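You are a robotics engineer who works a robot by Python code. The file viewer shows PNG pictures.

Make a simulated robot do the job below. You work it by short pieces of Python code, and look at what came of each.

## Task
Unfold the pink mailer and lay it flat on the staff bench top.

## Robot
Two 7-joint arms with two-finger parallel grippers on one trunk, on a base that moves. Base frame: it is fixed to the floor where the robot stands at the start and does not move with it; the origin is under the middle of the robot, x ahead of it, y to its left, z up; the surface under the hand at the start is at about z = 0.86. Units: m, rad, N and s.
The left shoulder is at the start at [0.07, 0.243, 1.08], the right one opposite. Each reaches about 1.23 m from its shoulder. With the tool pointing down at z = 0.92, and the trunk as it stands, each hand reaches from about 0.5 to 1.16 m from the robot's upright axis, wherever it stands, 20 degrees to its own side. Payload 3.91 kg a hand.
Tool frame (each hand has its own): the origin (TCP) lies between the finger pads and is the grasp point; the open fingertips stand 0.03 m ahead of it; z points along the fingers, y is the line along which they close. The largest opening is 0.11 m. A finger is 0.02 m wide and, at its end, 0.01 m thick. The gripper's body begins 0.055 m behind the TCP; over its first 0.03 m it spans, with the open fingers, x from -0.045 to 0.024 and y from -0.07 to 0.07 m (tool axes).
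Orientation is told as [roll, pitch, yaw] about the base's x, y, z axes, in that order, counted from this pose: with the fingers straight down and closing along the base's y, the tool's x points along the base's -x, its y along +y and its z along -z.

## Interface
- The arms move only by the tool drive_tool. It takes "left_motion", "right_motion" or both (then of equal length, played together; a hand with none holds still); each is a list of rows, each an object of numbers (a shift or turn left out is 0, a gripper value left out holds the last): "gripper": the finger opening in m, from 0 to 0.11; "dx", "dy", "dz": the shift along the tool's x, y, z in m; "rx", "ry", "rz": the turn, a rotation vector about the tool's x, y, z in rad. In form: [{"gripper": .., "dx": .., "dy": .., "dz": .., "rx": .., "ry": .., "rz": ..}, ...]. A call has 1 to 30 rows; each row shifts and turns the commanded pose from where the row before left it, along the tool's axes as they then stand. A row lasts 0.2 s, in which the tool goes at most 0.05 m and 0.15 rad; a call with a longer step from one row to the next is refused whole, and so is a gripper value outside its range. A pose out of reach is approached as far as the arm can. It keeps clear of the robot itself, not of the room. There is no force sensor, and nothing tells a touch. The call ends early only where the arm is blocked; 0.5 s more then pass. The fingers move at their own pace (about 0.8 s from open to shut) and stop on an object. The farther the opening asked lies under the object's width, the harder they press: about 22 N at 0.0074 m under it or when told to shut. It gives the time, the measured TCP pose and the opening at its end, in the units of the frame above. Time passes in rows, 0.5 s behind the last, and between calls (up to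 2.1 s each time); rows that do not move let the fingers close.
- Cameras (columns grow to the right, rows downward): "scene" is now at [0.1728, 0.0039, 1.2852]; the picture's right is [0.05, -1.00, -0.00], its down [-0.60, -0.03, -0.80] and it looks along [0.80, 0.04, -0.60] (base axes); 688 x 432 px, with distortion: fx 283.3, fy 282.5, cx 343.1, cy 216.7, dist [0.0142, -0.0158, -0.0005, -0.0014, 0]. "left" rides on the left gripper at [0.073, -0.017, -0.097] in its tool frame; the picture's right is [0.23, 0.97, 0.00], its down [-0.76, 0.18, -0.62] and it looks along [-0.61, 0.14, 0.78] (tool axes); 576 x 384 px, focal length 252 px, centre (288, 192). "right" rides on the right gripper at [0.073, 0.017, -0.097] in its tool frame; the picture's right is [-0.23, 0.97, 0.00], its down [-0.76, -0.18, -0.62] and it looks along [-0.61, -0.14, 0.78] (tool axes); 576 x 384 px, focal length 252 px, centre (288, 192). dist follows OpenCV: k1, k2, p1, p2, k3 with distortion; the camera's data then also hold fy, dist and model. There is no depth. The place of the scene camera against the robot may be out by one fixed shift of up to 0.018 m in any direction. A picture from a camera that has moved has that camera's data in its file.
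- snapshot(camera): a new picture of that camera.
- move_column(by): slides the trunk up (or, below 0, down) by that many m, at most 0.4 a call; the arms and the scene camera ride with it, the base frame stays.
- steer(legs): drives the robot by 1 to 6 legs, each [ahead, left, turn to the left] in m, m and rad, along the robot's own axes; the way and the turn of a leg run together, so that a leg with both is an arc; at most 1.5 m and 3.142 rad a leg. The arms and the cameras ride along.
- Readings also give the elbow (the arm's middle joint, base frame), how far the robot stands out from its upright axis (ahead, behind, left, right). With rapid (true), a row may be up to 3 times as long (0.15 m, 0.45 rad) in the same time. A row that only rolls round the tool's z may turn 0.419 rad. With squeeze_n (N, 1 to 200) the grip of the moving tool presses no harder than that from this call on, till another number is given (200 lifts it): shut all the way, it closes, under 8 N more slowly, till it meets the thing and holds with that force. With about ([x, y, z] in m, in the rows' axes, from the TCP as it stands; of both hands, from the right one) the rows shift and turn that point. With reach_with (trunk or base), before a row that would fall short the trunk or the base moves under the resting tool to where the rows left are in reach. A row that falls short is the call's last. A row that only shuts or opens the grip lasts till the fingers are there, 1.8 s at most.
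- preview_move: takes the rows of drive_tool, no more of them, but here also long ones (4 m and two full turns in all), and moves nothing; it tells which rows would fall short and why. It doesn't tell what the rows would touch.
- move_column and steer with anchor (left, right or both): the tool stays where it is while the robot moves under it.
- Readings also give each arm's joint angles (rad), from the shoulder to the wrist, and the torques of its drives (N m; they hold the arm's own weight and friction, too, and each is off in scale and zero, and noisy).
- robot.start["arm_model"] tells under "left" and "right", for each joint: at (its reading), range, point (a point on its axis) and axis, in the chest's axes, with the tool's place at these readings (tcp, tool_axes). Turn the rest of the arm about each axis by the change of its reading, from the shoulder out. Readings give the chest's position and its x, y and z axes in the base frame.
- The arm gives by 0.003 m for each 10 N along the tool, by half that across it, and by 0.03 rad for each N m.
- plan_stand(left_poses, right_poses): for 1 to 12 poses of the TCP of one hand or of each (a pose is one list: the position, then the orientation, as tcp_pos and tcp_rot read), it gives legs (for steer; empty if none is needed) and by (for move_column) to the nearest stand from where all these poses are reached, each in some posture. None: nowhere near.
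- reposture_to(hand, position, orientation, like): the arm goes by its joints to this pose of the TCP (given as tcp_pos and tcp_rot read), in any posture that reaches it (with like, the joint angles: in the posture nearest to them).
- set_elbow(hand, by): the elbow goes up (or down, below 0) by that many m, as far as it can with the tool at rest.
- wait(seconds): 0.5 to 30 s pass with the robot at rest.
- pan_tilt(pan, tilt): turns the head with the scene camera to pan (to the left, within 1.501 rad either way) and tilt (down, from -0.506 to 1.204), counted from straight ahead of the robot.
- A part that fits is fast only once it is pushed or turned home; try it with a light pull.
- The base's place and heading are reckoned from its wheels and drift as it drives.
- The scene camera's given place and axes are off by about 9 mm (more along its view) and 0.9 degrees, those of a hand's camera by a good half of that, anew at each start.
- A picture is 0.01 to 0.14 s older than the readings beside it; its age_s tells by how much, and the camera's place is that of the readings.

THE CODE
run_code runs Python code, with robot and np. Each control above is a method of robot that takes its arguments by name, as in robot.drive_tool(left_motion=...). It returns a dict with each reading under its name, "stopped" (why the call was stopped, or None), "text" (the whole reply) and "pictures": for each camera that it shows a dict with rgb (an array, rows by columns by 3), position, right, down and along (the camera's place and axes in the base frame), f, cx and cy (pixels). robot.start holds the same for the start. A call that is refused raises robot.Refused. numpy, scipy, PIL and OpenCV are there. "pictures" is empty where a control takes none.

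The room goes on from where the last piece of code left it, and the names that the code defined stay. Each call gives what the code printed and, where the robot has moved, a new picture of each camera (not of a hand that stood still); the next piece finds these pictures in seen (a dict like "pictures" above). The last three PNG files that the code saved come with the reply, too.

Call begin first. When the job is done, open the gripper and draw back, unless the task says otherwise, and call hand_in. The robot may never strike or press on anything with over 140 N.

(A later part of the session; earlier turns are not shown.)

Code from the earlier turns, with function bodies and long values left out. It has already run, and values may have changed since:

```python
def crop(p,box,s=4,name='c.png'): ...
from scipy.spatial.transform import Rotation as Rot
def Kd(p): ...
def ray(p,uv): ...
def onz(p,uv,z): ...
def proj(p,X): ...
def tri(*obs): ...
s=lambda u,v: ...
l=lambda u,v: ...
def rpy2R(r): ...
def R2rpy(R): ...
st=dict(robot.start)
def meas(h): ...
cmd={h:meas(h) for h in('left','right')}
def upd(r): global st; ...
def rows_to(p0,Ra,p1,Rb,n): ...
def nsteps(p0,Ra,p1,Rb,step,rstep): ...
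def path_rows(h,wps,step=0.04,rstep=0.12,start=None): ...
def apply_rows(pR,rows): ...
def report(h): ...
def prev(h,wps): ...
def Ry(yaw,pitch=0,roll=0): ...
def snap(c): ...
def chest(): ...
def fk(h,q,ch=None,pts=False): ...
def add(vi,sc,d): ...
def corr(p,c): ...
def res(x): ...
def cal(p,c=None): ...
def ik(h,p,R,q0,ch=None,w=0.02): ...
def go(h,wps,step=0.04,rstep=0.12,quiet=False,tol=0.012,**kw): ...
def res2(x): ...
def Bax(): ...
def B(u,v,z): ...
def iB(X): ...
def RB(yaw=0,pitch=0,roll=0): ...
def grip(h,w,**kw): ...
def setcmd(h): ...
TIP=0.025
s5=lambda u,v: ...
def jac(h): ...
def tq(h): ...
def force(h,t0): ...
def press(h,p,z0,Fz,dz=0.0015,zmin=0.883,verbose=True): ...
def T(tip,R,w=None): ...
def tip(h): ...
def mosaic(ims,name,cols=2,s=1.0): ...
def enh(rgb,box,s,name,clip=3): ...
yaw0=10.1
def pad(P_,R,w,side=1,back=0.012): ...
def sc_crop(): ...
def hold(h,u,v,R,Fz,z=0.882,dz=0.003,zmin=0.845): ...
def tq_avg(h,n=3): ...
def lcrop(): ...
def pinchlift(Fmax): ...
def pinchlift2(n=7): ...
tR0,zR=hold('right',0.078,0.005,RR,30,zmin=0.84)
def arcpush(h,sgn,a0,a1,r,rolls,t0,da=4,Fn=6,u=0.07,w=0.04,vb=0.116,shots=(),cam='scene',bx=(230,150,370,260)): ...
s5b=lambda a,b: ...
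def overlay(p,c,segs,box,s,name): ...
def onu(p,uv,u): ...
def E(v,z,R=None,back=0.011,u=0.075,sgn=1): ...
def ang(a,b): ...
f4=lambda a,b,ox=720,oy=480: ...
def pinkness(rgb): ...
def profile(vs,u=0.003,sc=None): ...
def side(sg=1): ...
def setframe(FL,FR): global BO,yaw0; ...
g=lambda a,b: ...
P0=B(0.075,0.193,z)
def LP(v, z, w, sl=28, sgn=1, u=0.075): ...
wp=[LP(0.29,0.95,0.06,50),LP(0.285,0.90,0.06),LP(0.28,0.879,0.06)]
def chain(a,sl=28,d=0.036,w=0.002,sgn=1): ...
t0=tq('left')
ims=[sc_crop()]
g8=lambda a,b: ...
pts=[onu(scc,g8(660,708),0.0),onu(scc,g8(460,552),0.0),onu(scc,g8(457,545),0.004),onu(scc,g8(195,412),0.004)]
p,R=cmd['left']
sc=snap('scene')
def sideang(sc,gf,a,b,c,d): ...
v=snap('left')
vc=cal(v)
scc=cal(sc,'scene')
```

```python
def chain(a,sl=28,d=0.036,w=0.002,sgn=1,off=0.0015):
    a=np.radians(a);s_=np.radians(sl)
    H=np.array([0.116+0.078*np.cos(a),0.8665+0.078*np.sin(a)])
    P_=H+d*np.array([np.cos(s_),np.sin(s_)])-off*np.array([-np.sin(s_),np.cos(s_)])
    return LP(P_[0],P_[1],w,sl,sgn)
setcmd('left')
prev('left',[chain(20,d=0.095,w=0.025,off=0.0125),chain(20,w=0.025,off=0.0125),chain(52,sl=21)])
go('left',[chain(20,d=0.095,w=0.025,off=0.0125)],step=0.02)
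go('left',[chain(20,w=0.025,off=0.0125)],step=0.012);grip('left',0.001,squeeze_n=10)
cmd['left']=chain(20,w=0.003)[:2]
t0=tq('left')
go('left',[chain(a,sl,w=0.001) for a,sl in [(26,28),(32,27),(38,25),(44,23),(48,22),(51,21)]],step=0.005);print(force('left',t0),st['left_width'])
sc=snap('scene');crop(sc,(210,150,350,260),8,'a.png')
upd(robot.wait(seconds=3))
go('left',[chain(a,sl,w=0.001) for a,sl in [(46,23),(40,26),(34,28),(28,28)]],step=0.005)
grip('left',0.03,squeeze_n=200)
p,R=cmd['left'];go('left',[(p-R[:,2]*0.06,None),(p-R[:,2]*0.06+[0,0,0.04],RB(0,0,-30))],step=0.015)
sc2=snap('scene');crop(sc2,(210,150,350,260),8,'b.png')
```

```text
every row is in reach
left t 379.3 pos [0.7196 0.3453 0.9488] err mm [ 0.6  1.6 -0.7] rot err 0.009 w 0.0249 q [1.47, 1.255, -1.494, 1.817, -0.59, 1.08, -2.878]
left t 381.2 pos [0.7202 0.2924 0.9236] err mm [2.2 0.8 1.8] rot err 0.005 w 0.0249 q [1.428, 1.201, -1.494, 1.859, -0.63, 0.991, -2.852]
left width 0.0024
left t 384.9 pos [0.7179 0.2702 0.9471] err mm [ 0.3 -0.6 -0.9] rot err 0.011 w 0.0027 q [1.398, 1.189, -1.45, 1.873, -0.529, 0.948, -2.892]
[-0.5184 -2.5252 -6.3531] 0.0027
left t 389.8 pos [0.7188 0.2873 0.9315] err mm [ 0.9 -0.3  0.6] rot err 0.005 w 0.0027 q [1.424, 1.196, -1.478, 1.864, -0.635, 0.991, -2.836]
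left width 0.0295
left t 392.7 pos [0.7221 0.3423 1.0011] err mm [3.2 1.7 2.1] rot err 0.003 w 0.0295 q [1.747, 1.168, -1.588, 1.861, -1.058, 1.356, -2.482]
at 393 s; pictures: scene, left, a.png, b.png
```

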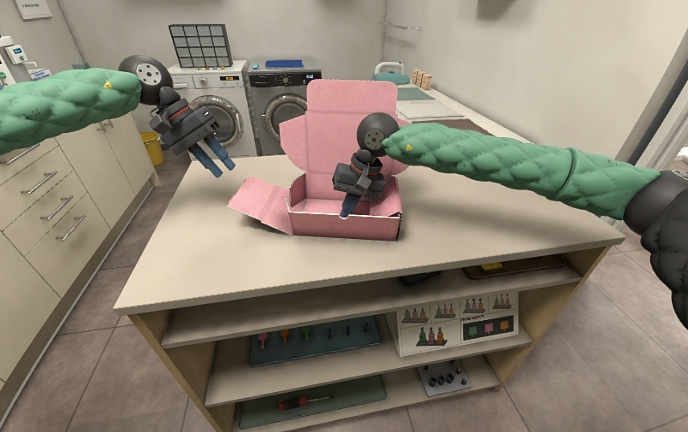

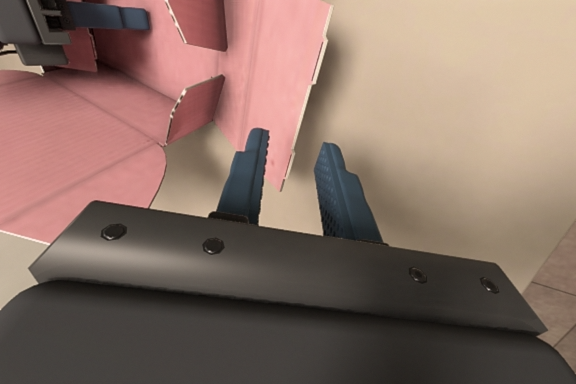

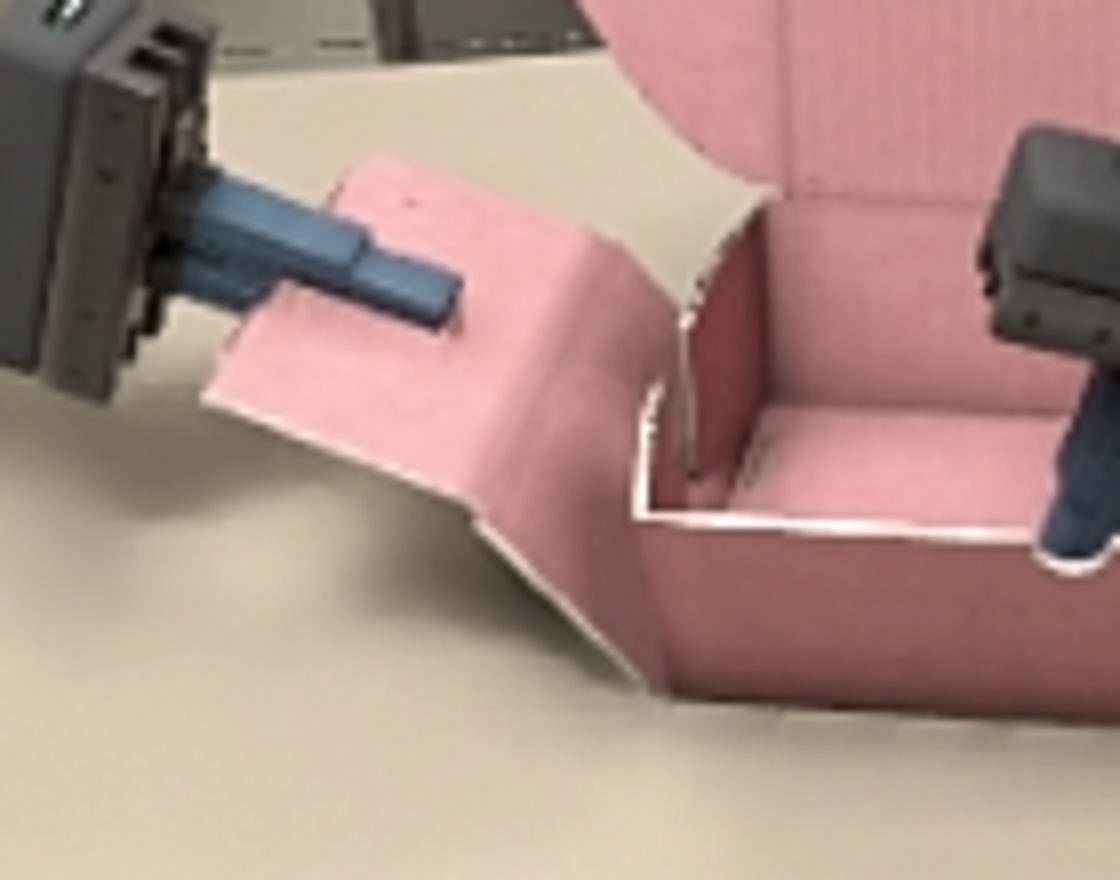

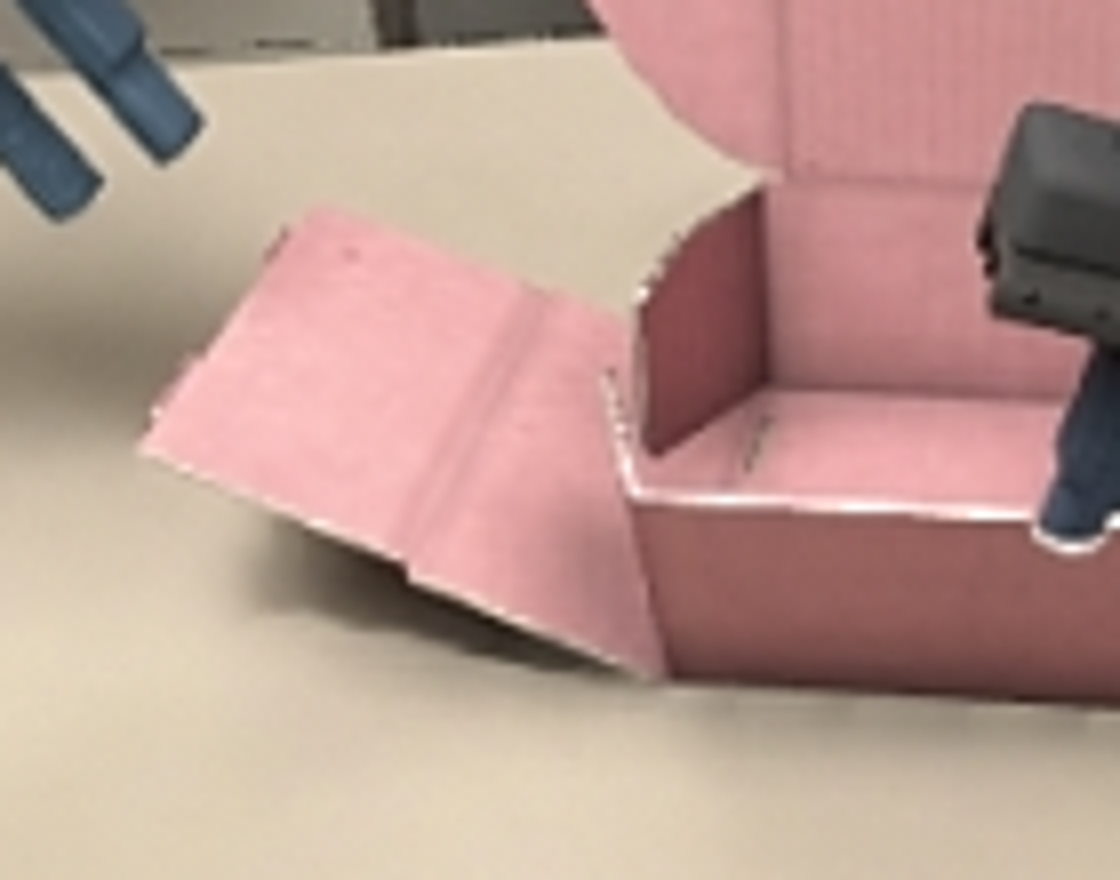

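```python
sideang(sc,g8,(650,692),(475,522),(472,508),(203,402))
sideang(sc2,g8,(660,682),(410,578),(410,568),(140,452))
setcmd('left');R_=RB(0,0,0)
go('left',[T(B(0.075,0.2,0.96),R_,0.0)]);grip('left',0.0)
go('left',[T(B(0.075,0.197,0.91),R_)],step=0.015,quiet=True)
t0,z=hold('left',0.075,0.197,R_,22,z=0.878)
upd(robot.wait(seconds=10))
go('left',[T(B(0.075,0.2,0.96),R_)],step=0.015,tol=0.03)
side();sc2=snap('scene');crop(sc2,(210,150,350,260),8,'b.png')
```

```text
[[0.     0.1237 0.8668]
 [0.     0.1659 0.9248]
 [0.004  0.1677 0.9265]
 [0.004  0.2357 0.9571]] 53.9 24.2
[[0.     0.1205 0.8642]
 [0.     0.1875 0.8973]
 [0.004  0.1887 0.8977]
 [0.004  0.2572 0.9329]] 26.3 27.2
left t 394.2 pos [0.7159 0.2459 0.9868] err mm [-1.3 -2.5  1.8] rot err 0.007 w 0.0 q [1.868, 0.92, -1.714, 1.948, -1.382, 1.583, -2.143]
left width 0.0
left hold 0.857 [0.0731 0.1959 0.868 ] [-5.5  4.  29.4]
left t 412.0 pos [0.7151 0.246  0.985 ] err mm [-2.1 -2.4  0. ] rot err 0.006 w 0.0 q [1.862, 0.922, -1.712, 1.951, -1.382, 1.583, -2.14]
wall 7.1 flap 6.9 [0.868  0.8735] [0.874 0.88 ]
at 412 s; pictures: scene, left, b.png
```

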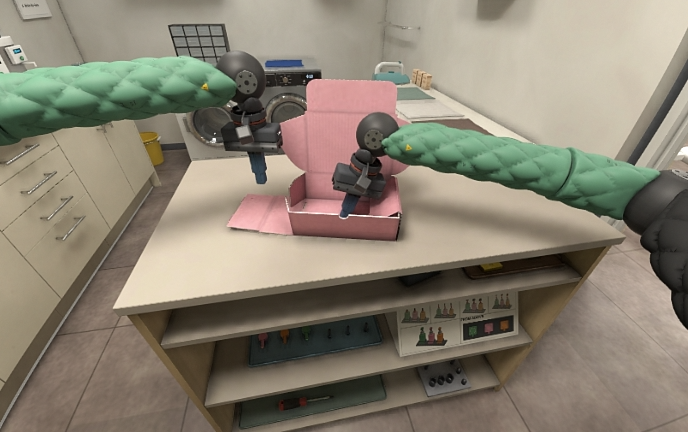

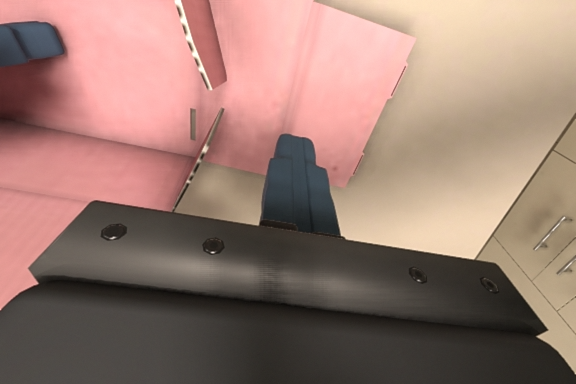

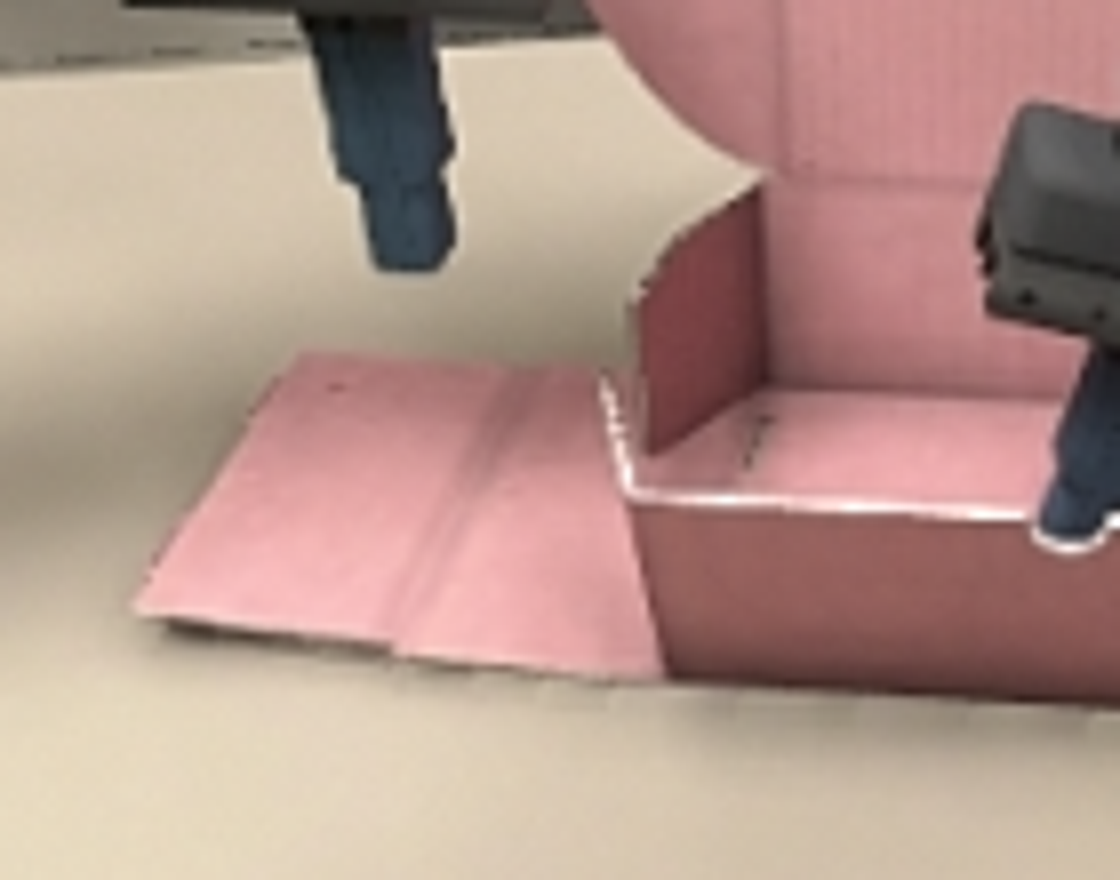

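```python
p=cmd['right'][0];go('right',[(p+[0,0,0.007],None)],tol=0.03);print(force('right',tR0))
piv=meas('right')[0]+meas('right')[1][:,2]*TIP;print(iB(piv))
setcmd('left');Rk=RB(-45)
go('left',[T(B(0.10,0.26,0.95),Rk),T(B(0.172,0.25,0.93),Rk)],step=0.03)
go('left',[T(B(0.172,0.25,0.871),Rk)],step=0.012);t0=tq('left')
P0=B(0.161,0.25,0.871);wp=[T(P0,Rk)]
for a in np.radians(np.linspace(0,13.4-yaw0,10)[1:]):
    Rz=Rot.from_rotvec([0,0,a]).as_matrix();wp.append(T(Rz@(P0-piv)+piv,Rz@Rk))
go('left',wp,step=0.008);print(force('left',t0))
U,V=Bax();p=cmd['left'][0]
go('left',[(p+U*0.008,None),(p+U*0.008+[0,0,0.1],None),(p+V*0.02-U*0.08+[0,0,0.12],RB(14))],step=0.02)
sc=snap('scene');crop(sc,(210,150,430,270),6,'a.png')
```

```text
right t 412.6 pos [0.7101 0.0493 0.8926] err mm [1.9 1.8 6.8] rot err 0.008 w 0.0 q [1.491, 0.532, -1.445, 1.864, -1.492, 1.377, -1.993]
[ 0.6718 -2.7646 16.4154]
[0.0702 0.0084 0.8689]
STOPPED None t: 414.5
left_tcp_pos: [0.7413, 0.3069, 0.9736]
left_tcp_rot: [-0.003, -0.002, -0.764]
left_width: 0.0
left_joint angles: [1.724, 0.984, -1.557, 1.883, -1.454, 1.672, -2.998]
left_joint torques: [36.01, -8.36, 13.26, 1.52, -0.45, -0.11, 0.16]
left_elbow: [0.3961, 0.6713, 1.1108]
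left hand out of reach, approached as far as the arm can: row 7 (row 7: joint 7 at its end (1 is at the shoulder); short by 0.004 m and 0.035 rad)
right_tcp_pos: [0.71, 0.0494, 0.8927]
right_tcp_rot: [0.316, 0.002, 0.17]
right_width: 0.0
right_joint angles: [1.494, 0.534, -1.443, 1.866, -1.489, 1.381, -1.991]
right_joint torques: [28.2, 0.33, 14.15, 0.94, 0.22, 0.27, 0.14]
right_elbow: [0.5523, -0.4851, 1.0283]
left joints allow a turn about the tool's z of: [0.0, -5.934]
trunk travel left (down, up): [-0.511, 0.429]
robot x, y, heading: [-0.0007, 0.0015, 0.001]
stands out: [0.801, 0.27, 0.759, 0.563]
chest position: [0.0104, 0.0019, 1.0618]
chest axes: [[1.0, 0.0, -0.0091], [0.0, 1.0, -0.0021], [0.0091, 0.0021, 1.0]]
head pan, tilt: [0.044, 0.634]
left t 414.5 pos [0.7413 0.3069 0.9736] err mm [-73.8  10.3  18.6] rot err 0.04 w 0.0 q [1.724, 0.984, -1.557, 1.883, -1.454, 1.672, -2.998]
Traceback (most recent call last):
  File "code61", line 5, in <module>
    go('left',[T(B(0.10,0.26,0.95),Rk),T(B(0.172,0.25,0.93),Rk)],step=0.03)
    ~~^^^^^^^^^^^^^^^^^^^^^^^^^^^^^^^^^^^^^^^^^^^^^^^^^^^^^^^^^^^^^^^^^^^^^
  File "code10", line 9, in go
    print('STOPPED',r['stopped'],r['text']);report(h);cmd[h]=meas(h);raise RuntimeError('short')
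                                                                     ^^^^^^^^^^^^^^^^^^^^^^^^^^^
RuntimeError: short
at 414 s; pictures: scene, left
```

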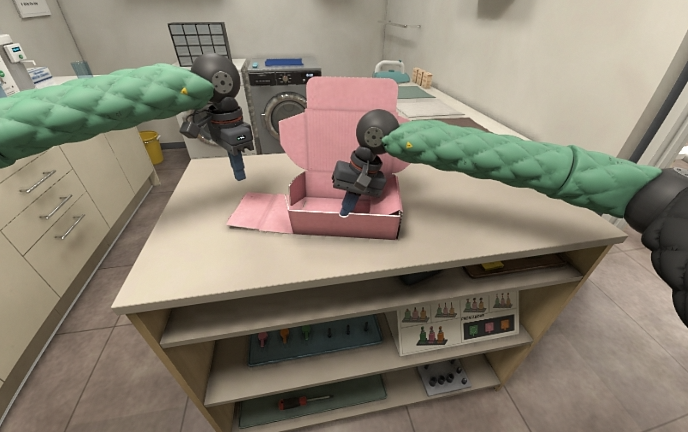

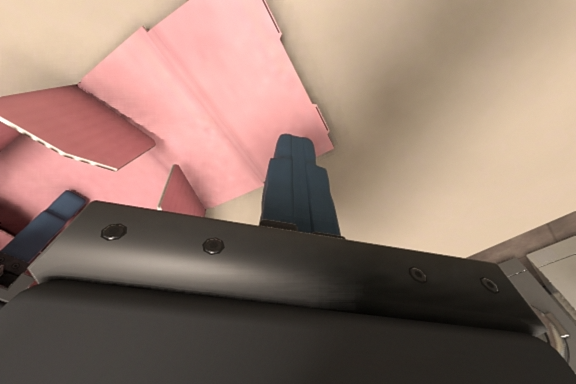

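```python
setcmd('left');Rk=RB(0,0,-15)
wp=[T(B(0.10,0.26,0.95),Rk),T(B(0.172,0.25,0.93),Rk)];prev('left',wp)
go('left',wp,step=0.03)
go('left',[T(B(0.172,0.25,0.873),Rk)],step=0.012);t0=tq('left')
P0=B(0.160,0.25,0.873);wp=[T(P0,Rk)]
for a in np.radians(np.linspace(0,13.4-yaw0,10)[1:]):
    Rz=Rot.from_rotvec([0,0,a]).as_matrix();wp.append(T(Rz@(P0-piv)+piv,Rz@Rk))
go('left',wp,step=0.008);print(force('left',t0))
U,V=Bax();p=cmd['left'][0]
go('left',[(p+U*0.008,None),(p+U*0.008+V*0.01+[0,0,0.1],None),(p+V*0.02-U*0.08+[0,0,0.12],RB(14))],step=0.02)
sc=snap('scene');crop(sc,(210,150,430,270),6,'a.png')
```

```text
every row is in reach
left t 417.0 pos [0.815  0.3037 0.9544] err mm [-0.2  0.6  0.3] rot err 0.002 w 0.0 q [1.62, 0.946, -1.503, 1.686, -1.34, 1.494, -2.416]
left t 418.4 pos [0.8151 0.3037 0.8971] err mm [-0.1  0.6 -0. ] rot err 0.002 w 0.0 q [1.552, 0.951, -1.517, 1.695, -1.388, 1.433, -2.428]
left t 421.1 pos [0.7397 0.3192 0.8977] err mm [1.1 0.1 0.6] rot err 0.009 w 0.0 q [1.564, 1.093, -1.529, 1.916, -1.449, 1.37, -2.094]
[3.2515 3.1136 6.1815]
left t 423.9 pos [0.6599 0.3406 1.0185] err mm [0.9 0.  1.4] rot err 0.007 w 0.0 q [1.758, 1.122, -1.504, 2.049, -1.401, 1.738, -1.972]
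at 424 s; pictures: scene, left, a.png
```

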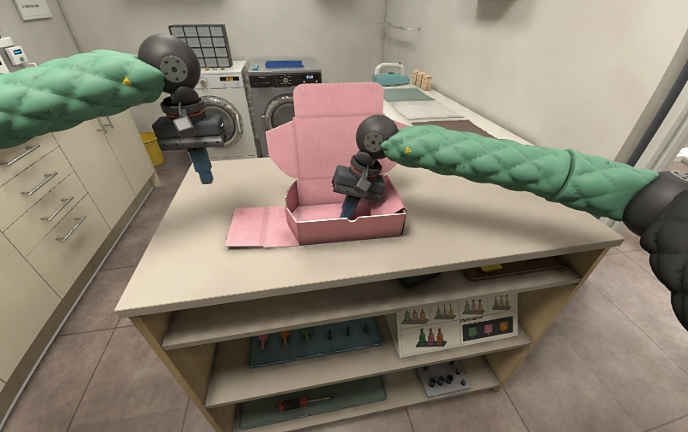

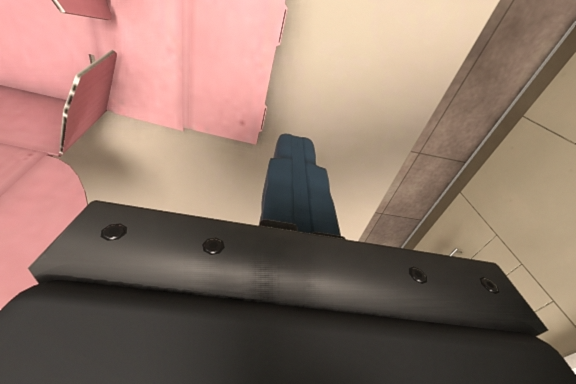

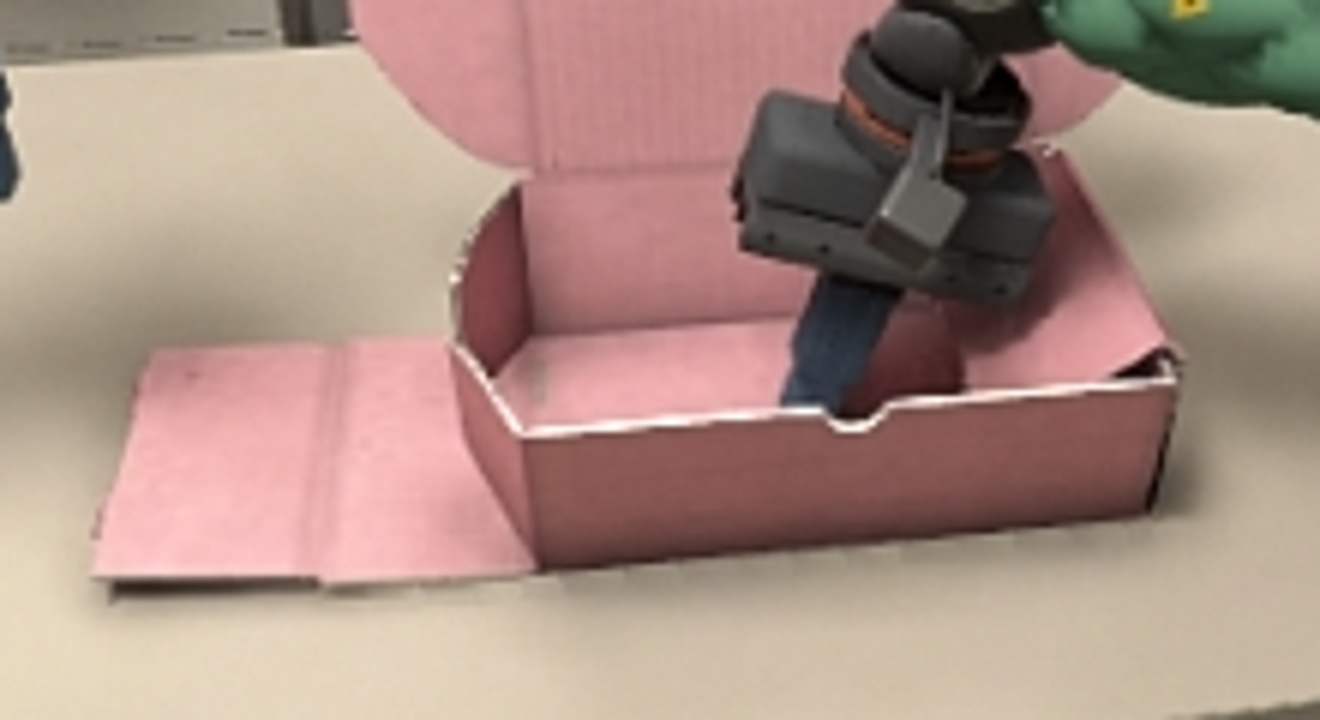

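```python
scc=cal(sc,'scene')
setframe(onz(scc,g(538,573),0.865),onz(scc,g(1155,512),0.865));side()
p=cmd['right'][0];go('right',[(p+[0,0,0.025],None)],step=0.012,tol=0.03);setcmd('right')
go('right',[T(B(0.07,0.0,0.97),RB(0,0,10)),T(B(0.055,-0.125,0.98),RB(0,0,0),0.04)],step=0.03)
setcmd('left');R_=RB(0,0,0)
go('left',[T(B(0.06,0.2,0.99),R_,0.05),T(B(0.075,0.048,0.97),R_,0.05),T(B(0.078,0.048,0.89),R_,0.05)],step=0.03)
tL0,zL=hold('left',0.078,0.048,R_,26,z=0.878)
v=snap('right');crop(v,(120,0,480,240),3,'a.png')
```

```text
yaw 12.2 BO [0.638  0.0332 0.    ] width 0.2369
wall 9.7 flap -3.8 [0.8685 0.8765] [0.8765 0.873 ]
right t 425.0 pos [0.7084 0.0499 0.9114] err mm [0.2 2.4 0.6] rot err 0.007 w 0.0 q [1.501, 0.531, -1.435, 1.866, -1.48, 1.393, -1.986]
right t 427.0 pos [ 0.7184 -0.0777  1.0042] err mm [ 0.2 -0.3 -0.8] rot err 0.006 w 0.0399 q [1.67, 0.646, -1.463, 1.894, -1.452, 1.698, -2.1]
left t 430.6 pos [0.7041 0.0963 0.9123] err mm [ 0.1 -0.3 -2.7] rot err 0.004 w 0.0498 q [1.632, 0.696, -1.585, 1.963, -1.525, 1.578, -1.658]
left hold 0.857 [0.0773 0.0479 0.8669] [ 1.9  1.8 27.8]
at 434 s; pictures: scene, right, left, a.png
```

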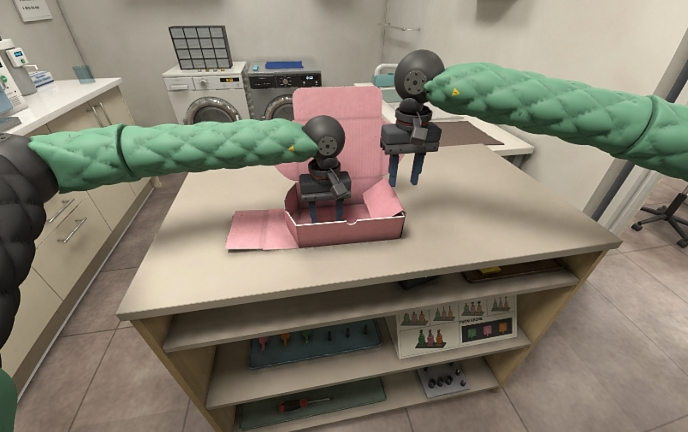

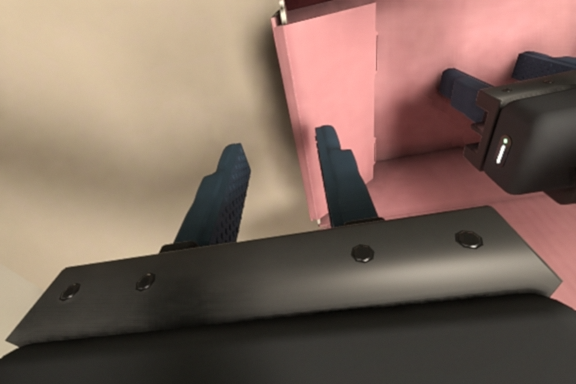

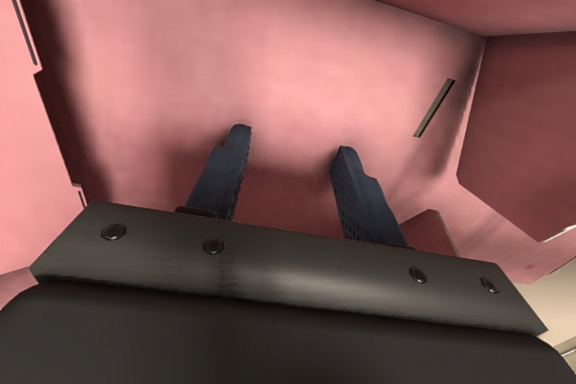

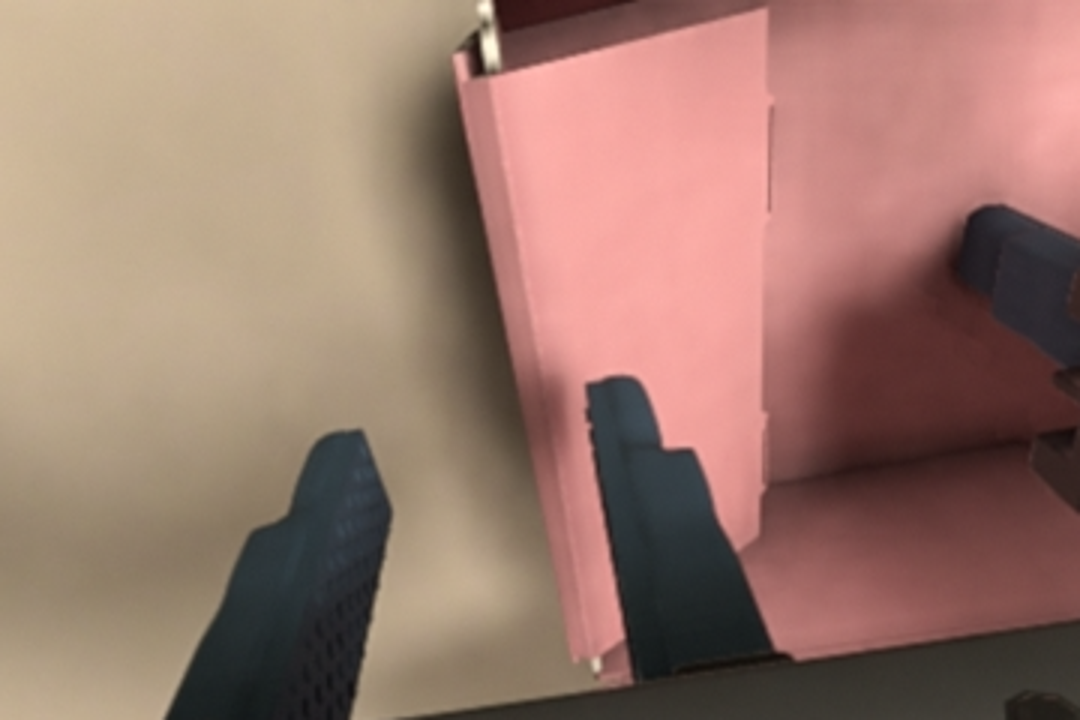

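```python
vc=cal(v)
print([iB(onz(vc,(120+a/3,b/3),0.946)) for a,b in [(492,76),(470,80),(455,55),(590,657),(572,661)]])
setcmd('right')
Rr=RB(0,0,42)
go('right',[pad(B(0.07,-0.105,0.968),Rr,0.04,1,0.007),pad(B(0.07,-0.110,0.9495),Rr,0.04,1,0.007)],step=0.015)
tR0=tq('right');vv=0.110;z=0.9495
for i in range(10):
    vv+=0.002;z-=0.0006
    go('right',[pad(B(0.07,-vv,z),Rr,0.04,1,0.007)],quiet=True,tol=0.02);F=force('right',tR0);print(round(vv,3),tip('right'),np.round(F,1))
    if np.linalg.norm(F)>16:break
v=snap('right');crop(v,(120,0,480,240),3,'a.png')
crop(snap('scene'),(330,150,480,260),6,'b.png')
```

```text
[array([ 0.002 , -0.1107,  0.946 ]), array([ 0.0017, -0.1145,  0.946 ]), array([-0.0023, -0.1162,  0.946 ]), array([ 0.1462, -0.1147,  0.946 ]), array([ 0.1466, -0.1201,  0.946 ])]
right t 437.1 pos [ 0.7354 -0.0856  0.9502] err mm [0.  0.2 0.7] rot err 0.005 w 0.0399 q [1.349, 0.803, -1.25, 1.854, -1.164, 1.234, -2.384]
0.112 [ 0.0699 -0.1238  0.9307] [ 1.4 -0.9  0.6]
0.114 [ 0.0705 -0.1245  0.9297] [-0.2 -2.1  0.8]
0.116 [ 0.0699 -0.1278  0.9288] [ 1.  -0.   0.3]
0.118 [ 0.0712 -0.1276  0.929 ] [0.9 1.2 2.3]
0.12 [ 0.0704 -0.1296  0.9285] [0.8 5.4 2.4]
0.122 [ 0.0704 -0.13    0.9282] [3.3 7.9 4.2]
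0.124 [ 0.0705 -0.1285  0.9286] [ 4.1 10.2  5.7]
0.126 [ 0.0708 -0.1328  0.9293] [4.3 7.4 9.2]
0.128 [ 0.0695 -0.1349  0.9308] [ 3.4  5.7 11.2]
0.13 [ 0.0703 -0.1378  0.9291] [ 2.6  4.7 12.2]
at 443 s; pictures: scene, right, a.png, b.png
```

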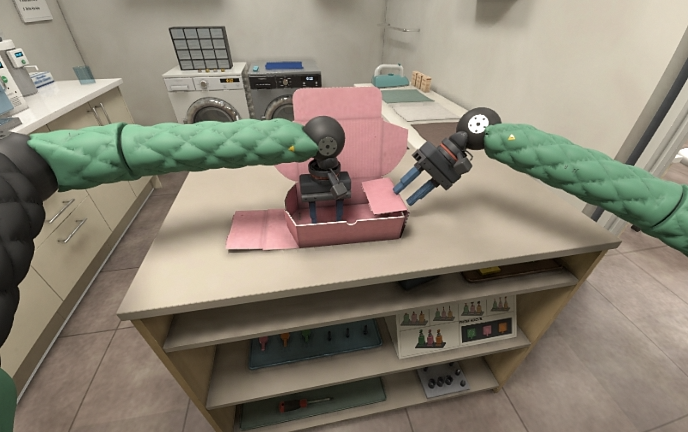

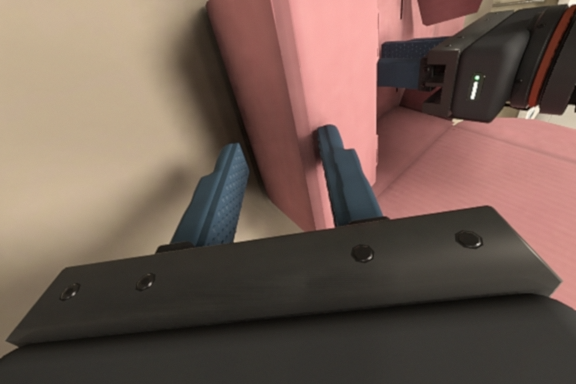

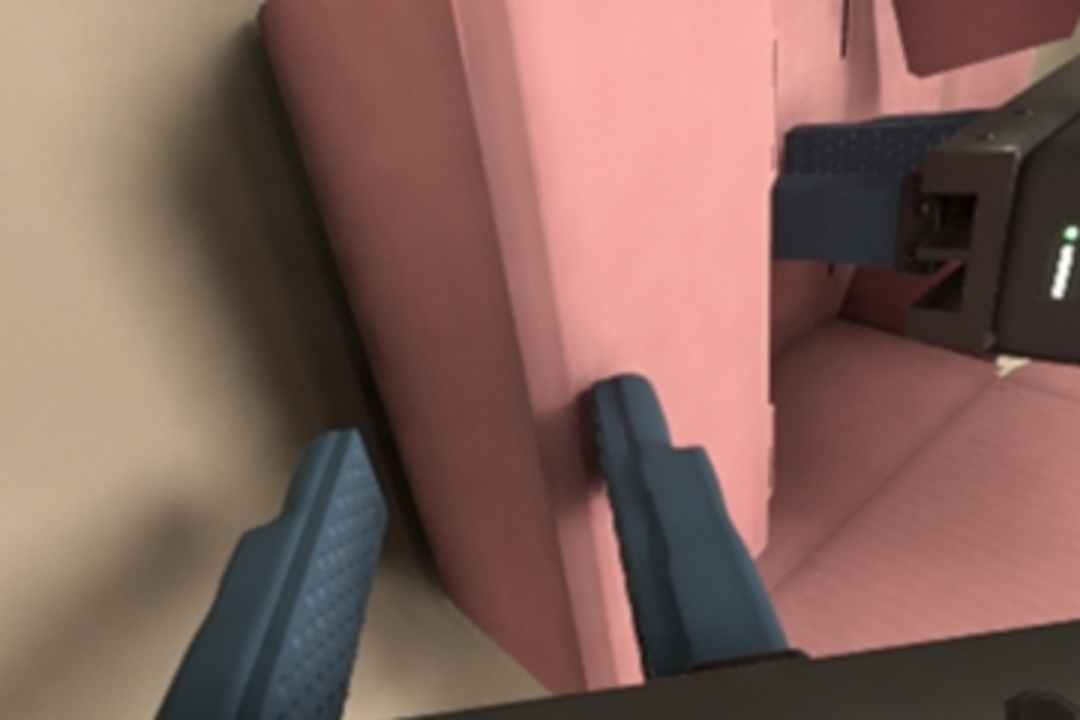

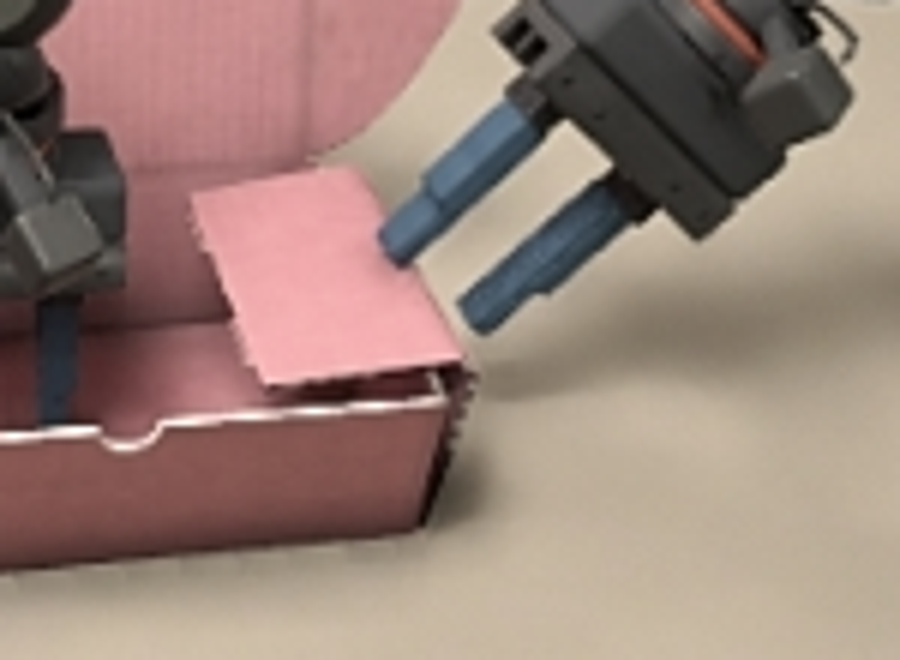

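```python
print(st['right_elbow'])
ims,r_=arcpush('right',-1,9,41,0.0755,[42,36],tR0,vb=0.114,bx=(330,150,480,260))
print(st['right_elbow'])
p=cmd['right'][0];go('right',[(p+[0,0,0.03],None),(p+[0,-0.01,0.06],None)],step=0.012)
sc=snap('scene');crop(sc,(330,150,480,260),6,'b.png');v=snap('right');crop(v,(120,0,480,240),3,'a.png')
```

```text
[0.4528, -0.6149, 0.997]
9.0 0.0755 [ 0.0697 -0.1382  0.93  ] [-0.2  2.8  9.1] 8.6
13.0 0.076 [ 0.0692 -0.1439  0.9318] [3.  1.4 7.8] 7.3
17.0 0.0763 [ 0.0709 -0.1515  0.9307] [ 4.5 -1.7  8. ] 8.2
21.0 0.0767 [ 0.0699 -0.1562  0.9283] [ 1.  -0.7  7.5] 7.2
25.0 0.077 [ 0.0703 -0.1629  0.9272] [ 1.5 -2.1  6.8] 7.0
29.0 0.0772 [ 0.0689 -0.1684  0.9262] [-1.2 -1.5  8.1] 7.8
33.0 0.0775 [ 0.0698 -0.1723  0.9229] [-0.6 -3.3  7.9] 8.4
37.0 0.078 [ 0.0713 -0.1777  0.9197] [-1.3 -2.5  7.6] 7.6
41.0 0.0783 [ 0.0709 -0.1825  0.9173] [-1.3 -3.   6. ] 6.5
[0.4446, -0.628, 1.0115]
right t 449.4 pos [ 0.7471 -0.1546  0.9943] err mm [-0.8 -0.8 -0.3] rot err 0.005 w 0.0402 q [1.436, 0.867, -1.237, 1.824, -1.141, 1.379, -2.402]
at 449 s; pictures: scene, right, b.png, a.png
```

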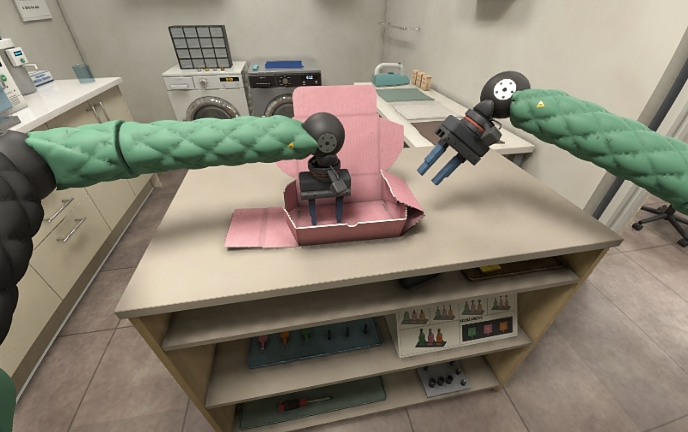

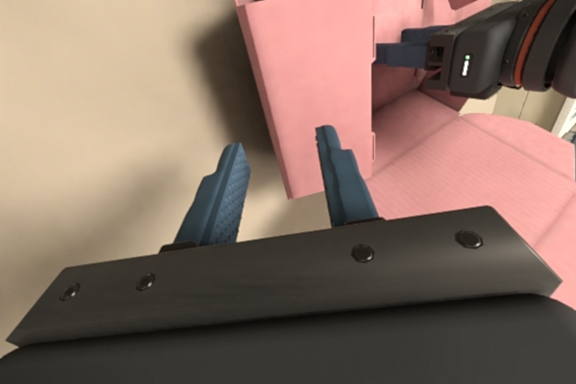

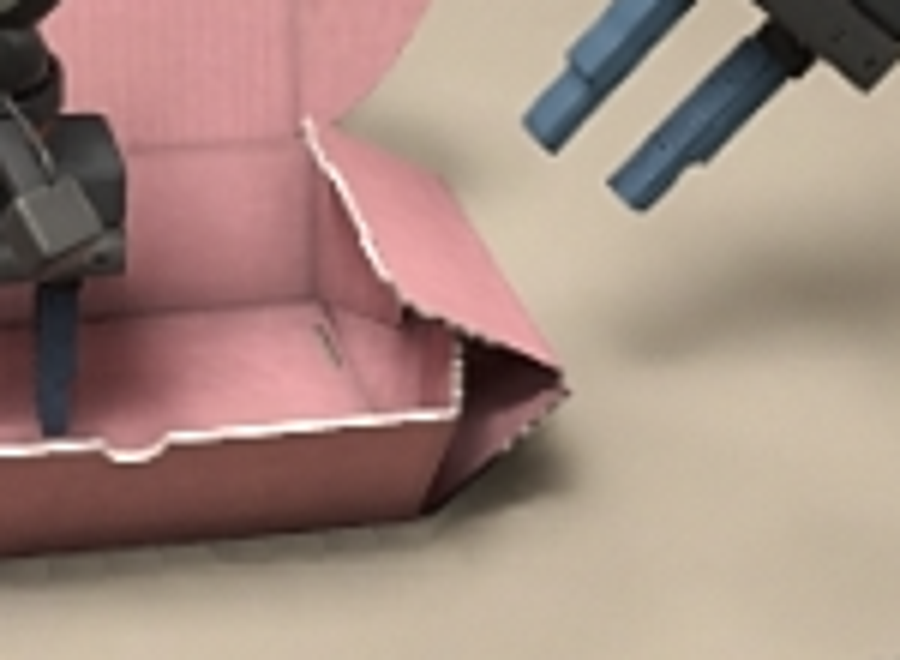

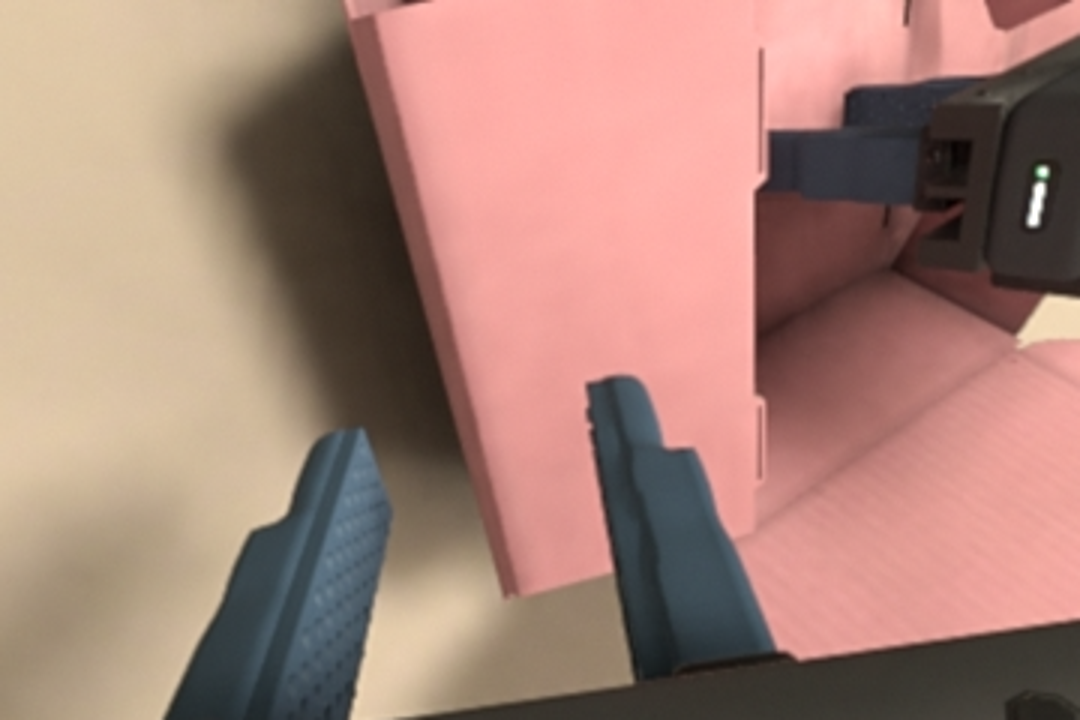

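```python
scc=cal(sc,'scene');vc=cal(v);g6=lambda a,b:(330+a/6,150+b/6)
X,e=tri((scc,g6(305,122)),(vc,(120+754/3,530/3)));print(iB(X),e)
X,e=tri((scc,g6(440,178)),(vc,(120+518/3,596/3)));print(iB(X),e)
for a in [(403,315),(562,372),(568,392),(432,513)]: print(onu(scc,g6(*a),0.003))
```

```text
[ 0.1476 -0.1004  0.9609] [0.0002, 0.0002]
[ 0.15   -0.1659  0.9258] [0.0013, 0.0013]
[ 0.003  -0.0974  0.9591]
[ 0.003  -0.1625  0.9272]
[ 0.003  -0.1667  0.9175]
[ 0.003  -0.1211  0.8636]
at 449 s; pictures: none, as the robot has not moved
```

```python
setcmd('right')
Rl=RB(0,0,-8);W=0.11
def ER(v,z,back=0.010): return E(v,z,Rl,back,0.075,-1)
wp=[ER(0.10,1.0),ER(0.088,0.985),ER(0.088,0.959)]
prev('right',wp);go('right',wp,step=0.02)
box=(330,150,510,270);tR0=tq('right');ims=[]
for vv,z in [(0.1,0.960),(0.125,0.962),(0.14,0.961),(0.155,0.957),(0.17,0.951),(0.185,0.944)]:
    go('right',[ER(vv,z)],step=0.008,quiet=True);F=force('right',tR0);print(vv,np.round(F,1));ims.append(sc_crop())
    if np.linalg.norm(F)>15:raise RuntimeError
mosaic(ims,'b.png',cols=3,s=2.7)
```

```text
every row is in reach
right t 452.4 pos [ 0.7427 -0.088   0.9829] err mm [1.7 0.2 1.4] rot err 0.008 w 0.1096 q [1.728, 0.607, -1.574, 1.84, -1.501, 1.742, -2.128]
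0.1 [ 1.2 -0.7 -1. ]
0.125 [-0.5 -1.   1.1]
0.14 [ 1.5  1.  -0.2]
0.155 [-0.1 -0.7  0. ]
0.17 [-0.3 -0.9  0.4]
0.185 [-0.3 -1.3  1. ]
at 458 s; pictures: scene, right, b.png
```

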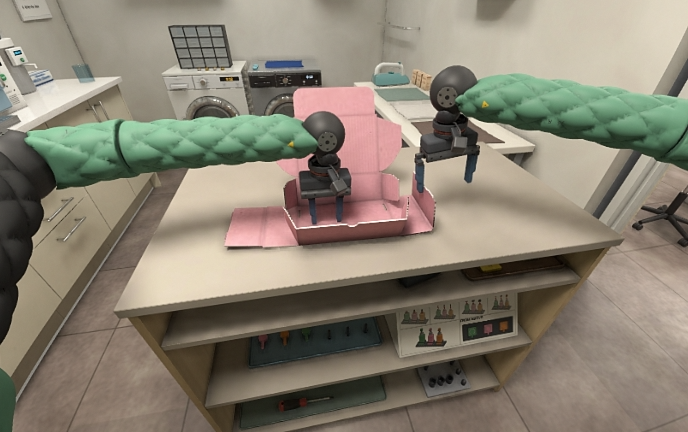

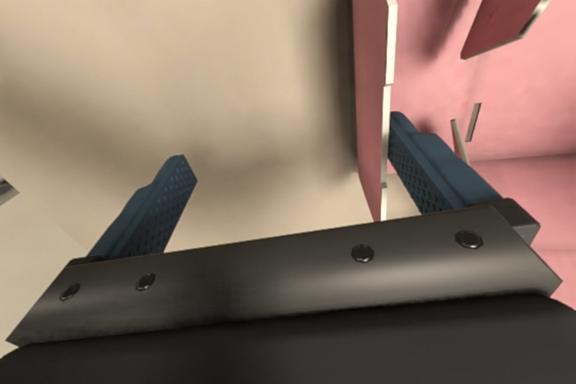

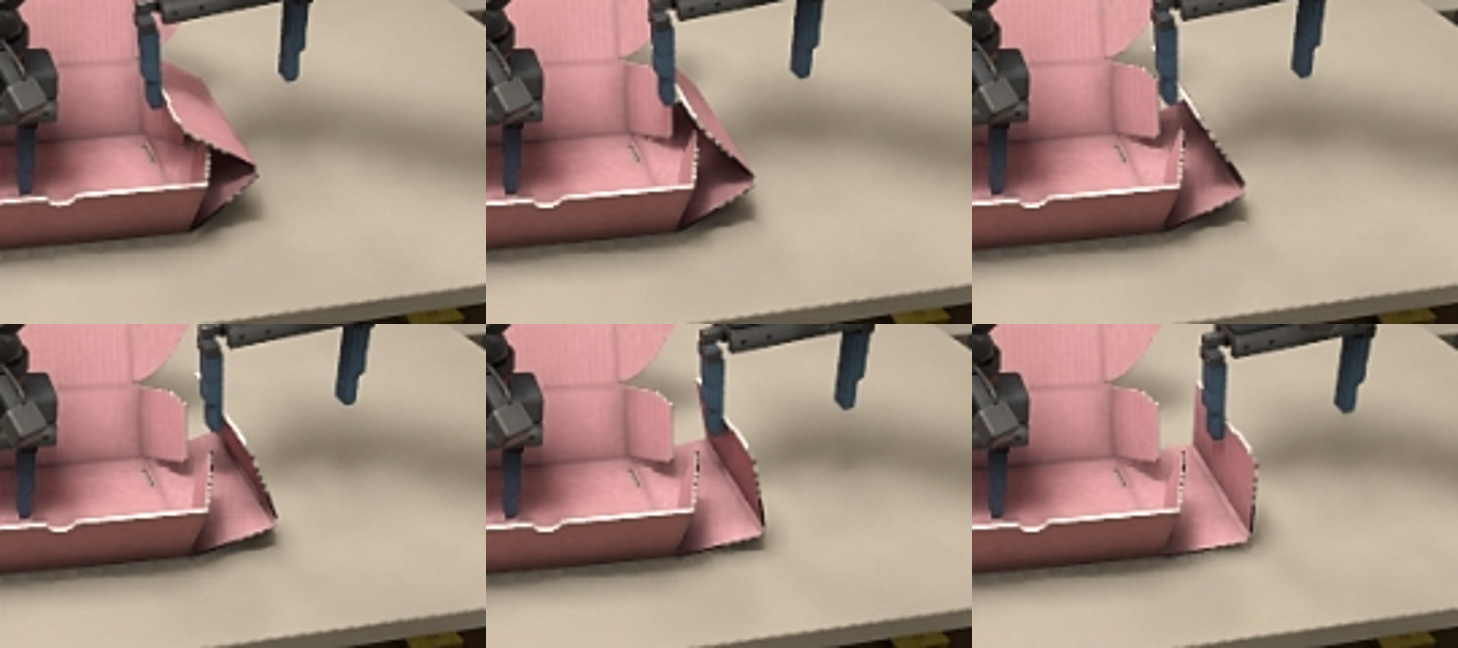

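```python
Rl=RB(0,0,-4)
wp=[ER(0.191+0.06*np.sin(a),0.8705+0.06*np.cos(a),back=0) for a in np.radians([0,10,20,30,40,50,60,70,78,84])]
go('right',wp,step=0.008);print(np.round(force('right',tR0),1))
go('right',[ER(0.251,0.870,back=0)],quiet=True)
go('right',[ER(0.251,0.90,back=0),ER(0.25,0.98,back=0)],step=0.015)
sc=snap('scene');crop(sc,(370,160,510,260),8,'b.png');v=snap('right');crop(v,(216,0,576,240),3,'a.png')
q0=np.array(st['right_joint angles'])
for a,sl in [(20,28),(51,21),(60,30),(65,35)]:
    P_=chain(a,sl,sgn=-1)
    for qq in ([1.4,1.0,-1.4,1.7,-0.6,1.0,-2.8],[1.9,0.9,-1.9,1.7,-0.4,1.2,-2.8]):
        q,e=ik('right',P_[0],P_[1],np.array(qq));print(a,sl,np.round(q,2),round(e,4),fk('right',q,pts=True)[2][3])
```

```text
right t 463.1 pos [ 0.7757 -0.25    0.9058] err mm [ 0.1 -2.1  0.3] rot err 0.007 w 0.1098 q [1.642, 0.852, -1.606, 1.824, -1.578, 1.628, -2.384]
[ 2.1 -1.2  1.2]
right t 465.9 pos [ 0.7755 -0.2473  1.0081] err mm [ 0.1 -0.1 -0.7] rot err 0.008 w 0.1096 q [1.77, 0.836, -1.571, 1.791, -1.466, 1.737, -2.396]
20 28 [ 1.4   0.97 -1.44  1.73 -0.65  1.11 -2.86] 0.0 [ 0.4018 -0.6671  1.0132]
20 28 [ 1.62  0.97 -1.73  1.73 -0.49  1.04 -2.98] 0.0002 [ 0.406  -0.6668  1.0746]
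51 21 [ 1.37  0.96 -1.38  1.74 -0.56  1.07 -2.88] 0.0 [ 0.4056 -0.6629  1.0037]
51 21 [ 1.54  0.96 -1.61  1.74 -0.42  1.02 -2.98] 0.0003 [ 0.4082 -0.665   1.0526]
60 30 [ 1.47  0.94 -1.44  1.77 -0.69  1.09 -2.75] 0.0 [ 0.4179 -0.6562  1.0358]
60 30 [ 1.79  0.92 -1.87  1.77 -0.43  0.98 -2.95] 0.0001 [ 0.4184 -0.6511  1.1322]
65 35 [ 1.53  0.92 -1.47  1.78 -0.76  1.1  -2.68] 0.0001 [ 0.4256 -0.6504  1.0531]
65 35 [ 1.85  0.9  -1.9   1.78 -0.5   0.97 -2.88] 0.0001 [ 0.4232 -0.6429  1.1532]
at 466 s; pictures: scene, right, b.png, a.png
```

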